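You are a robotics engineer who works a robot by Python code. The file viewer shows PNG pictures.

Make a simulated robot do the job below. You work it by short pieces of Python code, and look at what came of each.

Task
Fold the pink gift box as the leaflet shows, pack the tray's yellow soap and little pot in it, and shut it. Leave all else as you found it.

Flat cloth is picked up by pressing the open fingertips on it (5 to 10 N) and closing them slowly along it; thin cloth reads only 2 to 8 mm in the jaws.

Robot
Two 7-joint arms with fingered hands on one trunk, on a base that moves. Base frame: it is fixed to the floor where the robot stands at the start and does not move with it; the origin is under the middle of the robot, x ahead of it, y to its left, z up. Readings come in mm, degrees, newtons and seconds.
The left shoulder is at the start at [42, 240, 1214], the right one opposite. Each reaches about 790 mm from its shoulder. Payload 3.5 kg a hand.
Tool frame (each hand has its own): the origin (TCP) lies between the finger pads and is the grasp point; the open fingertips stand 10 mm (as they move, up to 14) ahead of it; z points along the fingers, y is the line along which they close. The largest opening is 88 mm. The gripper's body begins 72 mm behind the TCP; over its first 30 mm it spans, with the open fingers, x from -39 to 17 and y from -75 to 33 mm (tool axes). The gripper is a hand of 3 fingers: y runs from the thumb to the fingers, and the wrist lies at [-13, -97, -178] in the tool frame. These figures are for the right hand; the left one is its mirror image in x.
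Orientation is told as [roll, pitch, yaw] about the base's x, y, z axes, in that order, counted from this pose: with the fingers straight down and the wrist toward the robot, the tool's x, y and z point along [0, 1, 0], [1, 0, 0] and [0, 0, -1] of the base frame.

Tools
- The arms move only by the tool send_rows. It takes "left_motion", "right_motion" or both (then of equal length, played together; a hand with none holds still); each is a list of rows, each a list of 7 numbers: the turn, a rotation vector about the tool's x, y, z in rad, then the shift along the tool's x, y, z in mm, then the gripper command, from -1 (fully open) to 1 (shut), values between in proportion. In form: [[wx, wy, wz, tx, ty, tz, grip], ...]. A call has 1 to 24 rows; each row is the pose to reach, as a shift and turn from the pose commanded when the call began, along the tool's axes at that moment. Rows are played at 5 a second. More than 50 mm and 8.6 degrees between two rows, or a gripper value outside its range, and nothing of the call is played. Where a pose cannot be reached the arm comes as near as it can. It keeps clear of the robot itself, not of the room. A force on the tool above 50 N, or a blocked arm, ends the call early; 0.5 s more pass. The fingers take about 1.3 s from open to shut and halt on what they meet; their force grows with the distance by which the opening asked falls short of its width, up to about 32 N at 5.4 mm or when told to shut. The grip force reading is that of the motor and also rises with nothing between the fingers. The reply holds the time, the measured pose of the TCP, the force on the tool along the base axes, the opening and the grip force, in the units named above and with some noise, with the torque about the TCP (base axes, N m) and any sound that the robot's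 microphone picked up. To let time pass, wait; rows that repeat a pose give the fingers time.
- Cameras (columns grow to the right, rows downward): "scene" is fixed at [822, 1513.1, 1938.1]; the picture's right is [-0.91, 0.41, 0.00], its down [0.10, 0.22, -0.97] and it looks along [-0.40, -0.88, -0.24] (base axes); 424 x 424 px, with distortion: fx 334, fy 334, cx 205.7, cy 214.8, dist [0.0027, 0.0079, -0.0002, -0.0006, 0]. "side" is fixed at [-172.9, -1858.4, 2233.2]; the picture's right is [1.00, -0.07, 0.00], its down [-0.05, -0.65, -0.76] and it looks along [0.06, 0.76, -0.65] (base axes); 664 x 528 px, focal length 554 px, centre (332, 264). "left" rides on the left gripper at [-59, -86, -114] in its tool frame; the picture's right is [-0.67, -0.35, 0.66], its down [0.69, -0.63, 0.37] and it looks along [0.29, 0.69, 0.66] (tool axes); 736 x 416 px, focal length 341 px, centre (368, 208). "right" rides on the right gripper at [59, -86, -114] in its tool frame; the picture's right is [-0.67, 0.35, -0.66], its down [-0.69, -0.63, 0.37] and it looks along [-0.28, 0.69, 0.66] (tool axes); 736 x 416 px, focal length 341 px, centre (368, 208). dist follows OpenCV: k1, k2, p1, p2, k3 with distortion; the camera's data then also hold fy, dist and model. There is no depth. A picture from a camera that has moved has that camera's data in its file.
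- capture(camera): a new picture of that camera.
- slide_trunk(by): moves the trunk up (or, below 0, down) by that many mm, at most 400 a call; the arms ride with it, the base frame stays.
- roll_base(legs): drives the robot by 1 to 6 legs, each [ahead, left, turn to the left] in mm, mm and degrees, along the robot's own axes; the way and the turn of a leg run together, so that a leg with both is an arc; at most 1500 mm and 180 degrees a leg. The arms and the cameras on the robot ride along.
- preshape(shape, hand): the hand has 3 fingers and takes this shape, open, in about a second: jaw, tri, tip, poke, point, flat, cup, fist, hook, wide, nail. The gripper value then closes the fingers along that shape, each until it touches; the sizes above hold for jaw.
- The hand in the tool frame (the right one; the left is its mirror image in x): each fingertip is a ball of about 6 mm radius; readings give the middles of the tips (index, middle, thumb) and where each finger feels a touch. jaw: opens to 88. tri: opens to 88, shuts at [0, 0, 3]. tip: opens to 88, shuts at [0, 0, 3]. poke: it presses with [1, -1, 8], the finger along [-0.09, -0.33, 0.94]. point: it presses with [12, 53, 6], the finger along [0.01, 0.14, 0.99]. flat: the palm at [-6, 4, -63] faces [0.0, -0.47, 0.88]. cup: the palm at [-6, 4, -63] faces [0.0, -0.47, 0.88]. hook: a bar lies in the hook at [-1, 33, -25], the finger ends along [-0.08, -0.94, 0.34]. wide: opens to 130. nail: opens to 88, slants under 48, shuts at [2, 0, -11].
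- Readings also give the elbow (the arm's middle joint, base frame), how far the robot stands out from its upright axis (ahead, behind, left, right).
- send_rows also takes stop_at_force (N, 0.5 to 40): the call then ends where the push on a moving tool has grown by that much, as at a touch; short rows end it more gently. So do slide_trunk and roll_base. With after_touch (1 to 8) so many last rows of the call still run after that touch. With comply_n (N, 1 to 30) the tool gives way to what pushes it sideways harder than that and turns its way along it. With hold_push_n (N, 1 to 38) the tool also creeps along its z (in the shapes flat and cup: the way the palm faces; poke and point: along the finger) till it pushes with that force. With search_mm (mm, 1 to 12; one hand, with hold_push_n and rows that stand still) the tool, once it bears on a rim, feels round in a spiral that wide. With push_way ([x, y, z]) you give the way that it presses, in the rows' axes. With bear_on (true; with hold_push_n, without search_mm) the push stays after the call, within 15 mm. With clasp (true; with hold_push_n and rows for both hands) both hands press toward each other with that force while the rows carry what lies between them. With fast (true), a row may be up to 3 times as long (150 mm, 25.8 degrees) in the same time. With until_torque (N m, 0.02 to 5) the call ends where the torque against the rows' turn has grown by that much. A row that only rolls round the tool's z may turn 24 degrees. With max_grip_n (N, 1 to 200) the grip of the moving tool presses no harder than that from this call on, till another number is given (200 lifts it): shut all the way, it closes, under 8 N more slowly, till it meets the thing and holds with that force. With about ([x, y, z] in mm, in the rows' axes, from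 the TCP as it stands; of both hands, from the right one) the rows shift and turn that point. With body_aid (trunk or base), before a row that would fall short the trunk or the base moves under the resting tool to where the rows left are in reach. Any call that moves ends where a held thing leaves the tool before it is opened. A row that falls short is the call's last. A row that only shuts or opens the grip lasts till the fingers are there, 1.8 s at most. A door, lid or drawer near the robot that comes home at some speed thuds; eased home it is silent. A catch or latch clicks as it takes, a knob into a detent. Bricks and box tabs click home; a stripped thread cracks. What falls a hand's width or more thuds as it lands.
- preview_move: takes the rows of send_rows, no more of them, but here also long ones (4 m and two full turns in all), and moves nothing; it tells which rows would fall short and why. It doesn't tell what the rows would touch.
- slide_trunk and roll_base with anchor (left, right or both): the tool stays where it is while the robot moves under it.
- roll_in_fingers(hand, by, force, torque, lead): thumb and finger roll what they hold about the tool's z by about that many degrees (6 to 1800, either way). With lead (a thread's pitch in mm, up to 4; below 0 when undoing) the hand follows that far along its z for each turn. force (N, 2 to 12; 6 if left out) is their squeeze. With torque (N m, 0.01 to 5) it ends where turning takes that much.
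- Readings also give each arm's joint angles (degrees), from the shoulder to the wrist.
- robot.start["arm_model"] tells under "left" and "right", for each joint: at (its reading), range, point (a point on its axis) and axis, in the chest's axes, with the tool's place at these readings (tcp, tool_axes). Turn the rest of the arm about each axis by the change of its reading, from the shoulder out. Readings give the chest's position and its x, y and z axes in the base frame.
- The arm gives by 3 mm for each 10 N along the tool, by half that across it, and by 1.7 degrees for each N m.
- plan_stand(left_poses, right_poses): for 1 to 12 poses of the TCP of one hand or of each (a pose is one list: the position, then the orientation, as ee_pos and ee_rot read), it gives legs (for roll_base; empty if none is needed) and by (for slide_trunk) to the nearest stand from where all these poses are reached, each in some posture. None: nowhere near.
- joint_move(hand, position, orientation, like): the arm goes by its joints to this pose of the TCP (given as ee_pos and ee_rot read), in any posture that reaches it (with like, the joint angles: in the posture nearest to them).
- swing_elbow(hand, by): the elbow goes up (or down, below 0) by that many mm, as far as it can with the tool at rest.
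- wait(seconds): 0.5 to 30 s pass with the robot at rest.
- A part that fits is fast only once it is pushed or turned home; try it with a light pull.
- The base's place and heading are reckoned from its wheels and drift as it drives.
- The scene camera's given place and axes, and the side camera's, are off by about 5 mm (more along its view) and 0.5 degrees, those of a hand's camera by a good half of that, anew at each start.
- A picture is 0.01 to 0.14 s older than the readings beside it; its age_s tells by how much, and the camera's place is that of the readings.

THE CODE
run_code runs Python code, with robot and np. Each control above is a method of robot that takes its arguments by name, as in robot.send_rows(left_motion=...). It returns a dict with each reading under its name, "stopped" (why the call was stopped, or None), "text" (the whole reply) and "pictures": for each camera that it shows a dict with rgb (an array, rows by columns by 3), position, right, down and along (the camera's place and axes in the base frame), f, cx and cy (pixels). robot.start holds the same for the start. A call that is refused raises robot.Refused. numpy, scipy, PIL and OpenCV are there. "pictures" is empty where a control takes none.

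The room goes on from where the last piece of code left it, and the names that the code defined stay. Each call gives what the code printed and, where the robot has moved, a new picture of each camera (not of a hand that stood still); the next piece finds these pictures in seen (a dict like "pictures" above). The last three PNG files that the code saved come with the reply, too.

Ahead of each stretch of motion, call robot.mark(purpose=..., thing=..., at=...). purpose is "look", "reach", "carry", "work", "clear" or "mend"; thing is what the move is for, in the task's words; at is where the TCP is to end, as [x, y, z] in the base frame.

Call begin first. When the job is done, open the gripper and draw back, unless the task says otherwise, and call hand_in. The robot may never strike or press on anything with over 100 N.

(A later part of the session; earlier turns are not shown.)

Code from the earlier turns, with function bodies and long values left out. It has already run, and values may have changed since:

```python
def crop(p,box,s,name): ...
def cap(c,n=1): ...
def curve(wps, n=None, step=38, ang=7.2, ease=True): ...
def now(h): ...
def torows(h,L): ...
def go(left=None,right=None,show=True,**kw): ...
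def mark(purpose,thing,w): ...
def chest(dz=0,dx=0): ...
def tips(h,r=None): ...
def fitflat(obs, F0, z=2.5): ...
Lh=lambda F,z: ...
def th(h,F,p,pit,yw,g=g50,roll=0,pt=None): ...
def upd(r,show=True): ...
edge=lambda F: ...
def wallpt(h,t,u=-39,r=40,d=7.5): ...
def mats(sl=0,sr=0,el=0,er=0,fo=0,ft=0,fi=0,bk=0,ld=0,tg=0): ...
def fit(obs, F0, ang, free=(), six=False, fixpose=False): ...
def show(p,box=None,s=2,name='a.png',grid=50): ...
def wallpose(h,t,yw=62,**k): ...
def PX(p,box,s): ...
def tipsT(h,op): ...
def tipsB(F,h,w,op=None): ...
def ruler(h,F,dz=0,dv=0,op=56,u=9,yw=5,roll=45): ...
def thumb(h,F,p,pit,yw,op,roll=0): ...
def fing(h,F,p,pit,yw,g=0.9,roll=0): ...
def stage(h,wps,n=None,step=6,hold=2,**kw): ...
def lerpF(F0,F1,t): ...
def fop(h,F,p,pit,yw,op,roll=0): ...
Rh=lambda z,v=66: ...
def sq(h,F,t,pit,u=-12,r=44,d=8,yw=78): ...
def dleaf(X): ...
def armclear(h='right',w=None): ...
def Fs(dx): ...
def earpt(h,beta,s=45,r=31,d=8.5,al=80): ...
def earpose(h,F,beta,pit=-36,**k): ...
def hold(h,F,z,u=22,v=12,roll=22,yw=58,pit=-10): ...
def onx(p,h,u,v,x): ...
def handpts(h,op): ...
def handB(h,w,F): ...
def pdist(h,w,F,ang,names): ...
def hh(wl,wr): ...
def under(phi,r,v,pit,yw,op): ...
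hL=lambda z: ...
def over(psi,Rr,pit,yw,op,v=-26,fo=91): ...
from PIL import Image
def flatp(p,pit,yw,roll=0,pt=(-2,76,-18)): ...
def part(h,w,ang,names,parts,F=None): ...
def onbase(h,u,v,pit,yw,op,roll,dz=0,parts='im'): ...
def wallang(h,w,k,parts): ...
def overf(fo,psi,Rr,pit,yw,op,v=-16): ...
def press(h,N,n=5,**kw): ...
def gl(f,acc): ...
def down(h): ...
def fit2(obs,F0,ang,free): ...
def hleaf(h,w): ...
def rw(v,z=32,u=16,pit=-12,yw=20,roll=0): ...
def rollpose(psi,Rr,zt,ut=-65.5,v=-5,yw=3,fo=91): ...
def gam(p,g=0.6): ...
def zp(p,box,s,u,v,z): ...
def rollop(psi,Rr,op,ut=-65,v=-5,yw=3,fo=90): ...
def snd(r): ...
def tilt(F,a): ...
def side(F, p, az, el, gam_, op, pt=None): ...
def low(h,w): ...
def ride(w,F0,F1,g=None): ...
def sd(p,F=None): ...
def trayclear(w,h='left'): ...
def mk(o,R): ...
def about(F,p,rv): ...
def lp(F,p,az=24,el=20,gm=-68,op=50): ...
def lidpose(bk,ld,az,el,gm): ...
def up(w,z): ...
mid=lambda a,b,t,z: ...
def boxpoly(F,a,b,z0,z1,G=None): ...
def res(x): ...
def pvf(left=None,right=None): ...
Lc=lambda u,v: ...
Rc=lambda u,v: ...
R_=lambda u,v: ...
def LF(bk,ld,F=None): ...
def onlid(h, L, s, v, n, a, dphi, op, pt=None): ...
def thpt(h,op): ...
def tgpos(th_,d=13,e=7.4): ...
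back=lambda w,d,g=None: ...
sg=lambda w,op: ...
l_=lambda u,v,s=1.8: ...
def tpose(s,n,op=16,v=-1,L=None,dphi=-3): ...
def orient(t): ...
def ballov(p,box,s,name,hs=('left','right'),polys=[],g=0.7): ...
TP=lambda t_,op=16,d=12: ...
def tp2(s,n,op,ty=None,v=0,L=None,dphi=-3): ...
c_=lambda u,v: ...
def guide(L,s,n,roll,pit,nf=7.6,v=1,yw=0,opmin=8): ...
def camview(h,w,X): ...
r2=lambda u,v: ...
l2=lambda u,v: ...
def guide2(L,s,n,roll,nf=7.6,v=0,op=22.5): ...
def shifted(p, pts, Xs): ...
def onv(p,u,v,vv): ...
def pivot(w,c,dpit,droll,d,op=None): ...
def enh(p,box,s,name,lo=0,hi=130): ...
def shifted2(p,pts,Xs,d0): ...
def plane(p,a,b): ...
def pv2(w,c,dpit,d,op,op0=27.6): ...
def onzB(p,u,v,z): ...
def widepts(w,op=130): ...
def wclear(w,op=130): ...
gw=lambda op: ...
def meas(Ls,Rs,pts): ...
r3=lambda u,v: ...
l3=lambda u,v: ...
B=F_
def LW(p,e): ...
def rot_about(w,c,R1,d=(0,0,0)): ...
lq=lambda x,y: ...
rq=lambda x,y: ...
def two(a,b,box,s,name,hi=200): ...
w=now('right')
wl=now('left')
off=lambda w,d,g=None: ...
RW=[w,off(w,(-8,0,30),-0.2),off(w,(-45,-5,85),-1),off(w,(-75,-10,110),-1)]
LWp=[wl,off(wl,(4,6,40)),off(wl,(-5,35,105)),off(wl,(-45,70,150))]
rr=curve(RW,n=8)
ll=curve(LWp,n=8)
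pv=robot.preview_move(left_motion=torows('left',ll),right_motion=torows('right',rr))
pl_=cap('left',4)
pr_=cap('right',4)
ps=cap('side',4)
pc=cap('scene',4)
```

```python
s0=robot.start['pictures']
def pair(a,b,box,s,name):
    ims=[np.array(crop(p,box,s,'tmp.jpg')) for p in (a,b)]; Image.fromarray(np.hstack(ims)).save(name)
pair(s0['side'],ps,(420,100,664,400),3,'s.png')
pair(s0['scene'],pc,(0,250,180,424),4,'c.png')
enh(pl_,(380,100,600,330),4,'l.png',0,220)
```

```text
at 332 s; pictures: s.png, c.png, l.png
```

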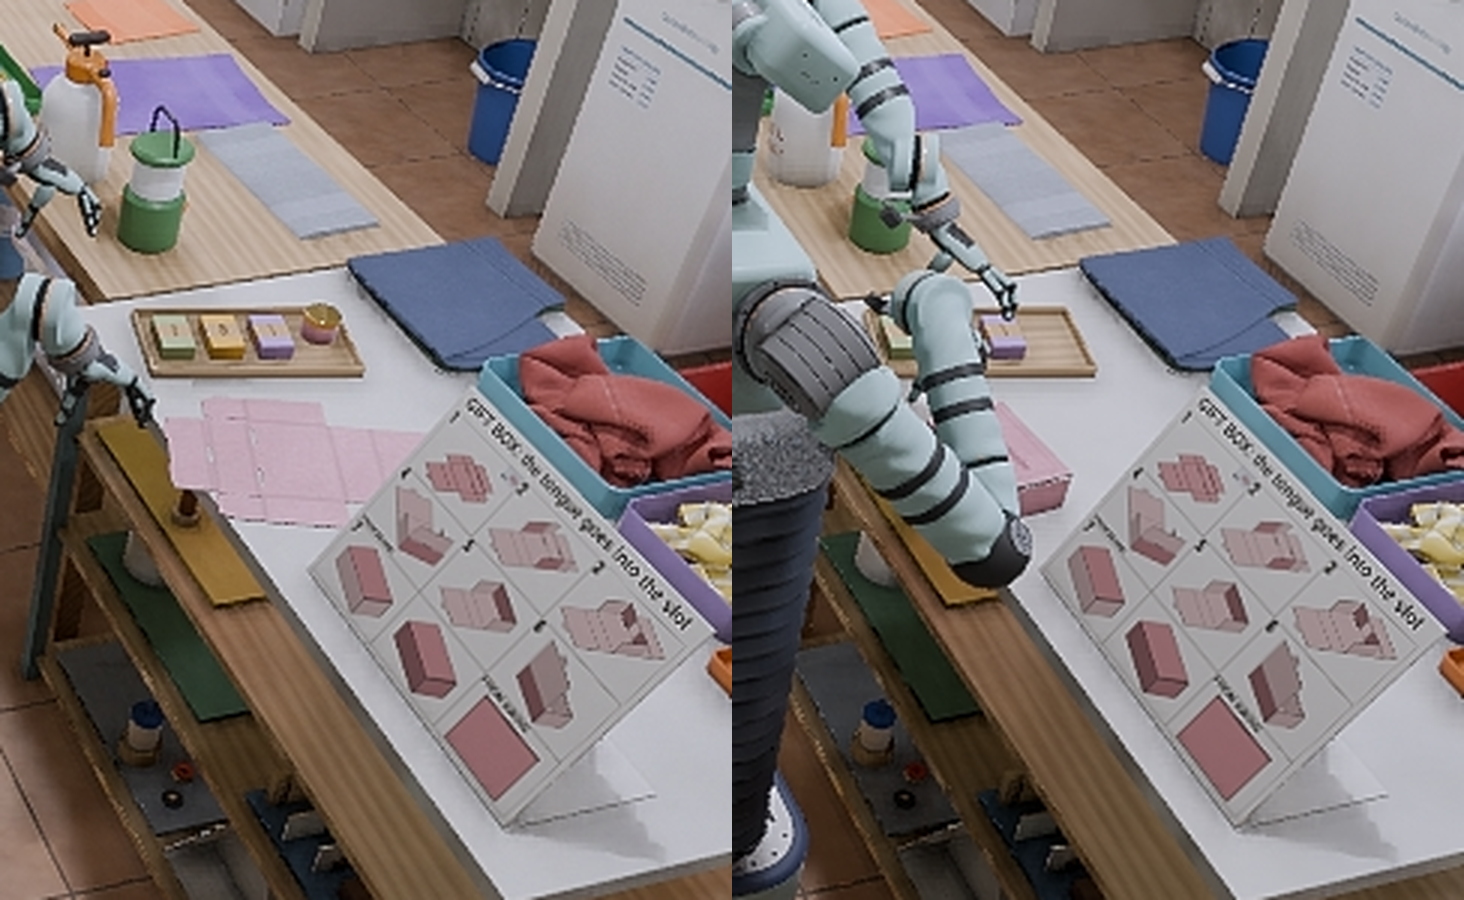

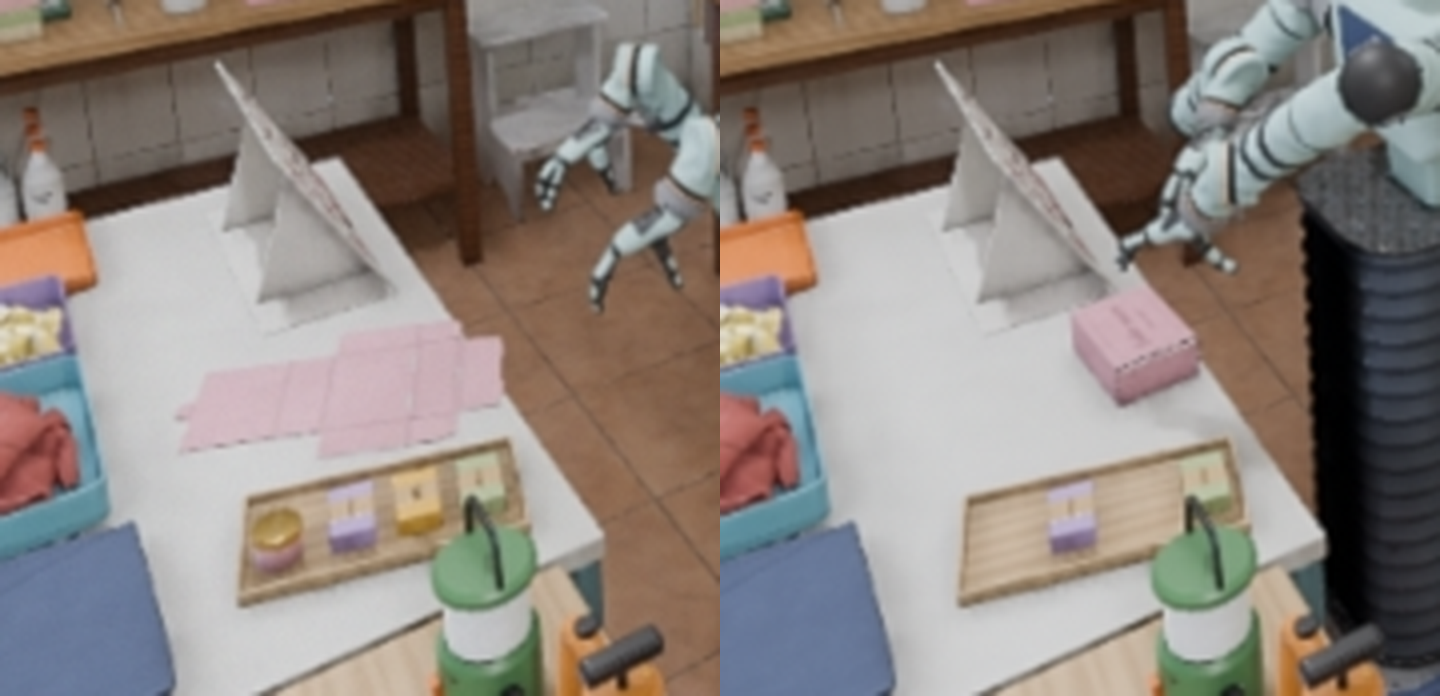

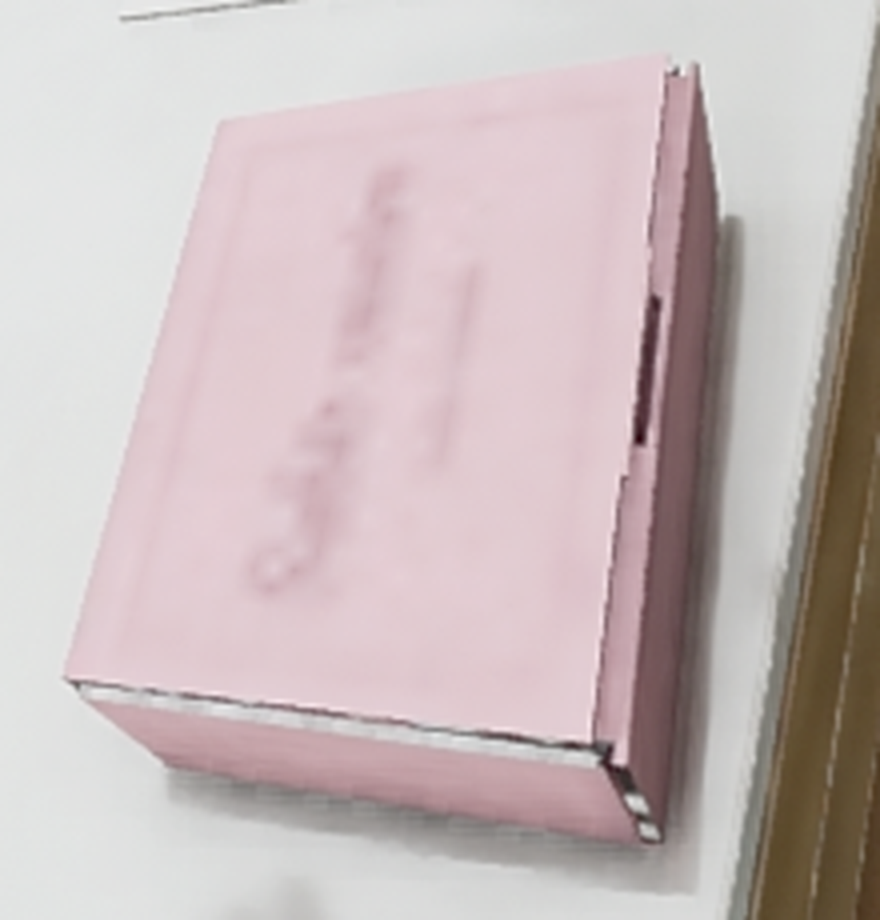

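Request:
hand_in()

```text
Handed in.
```

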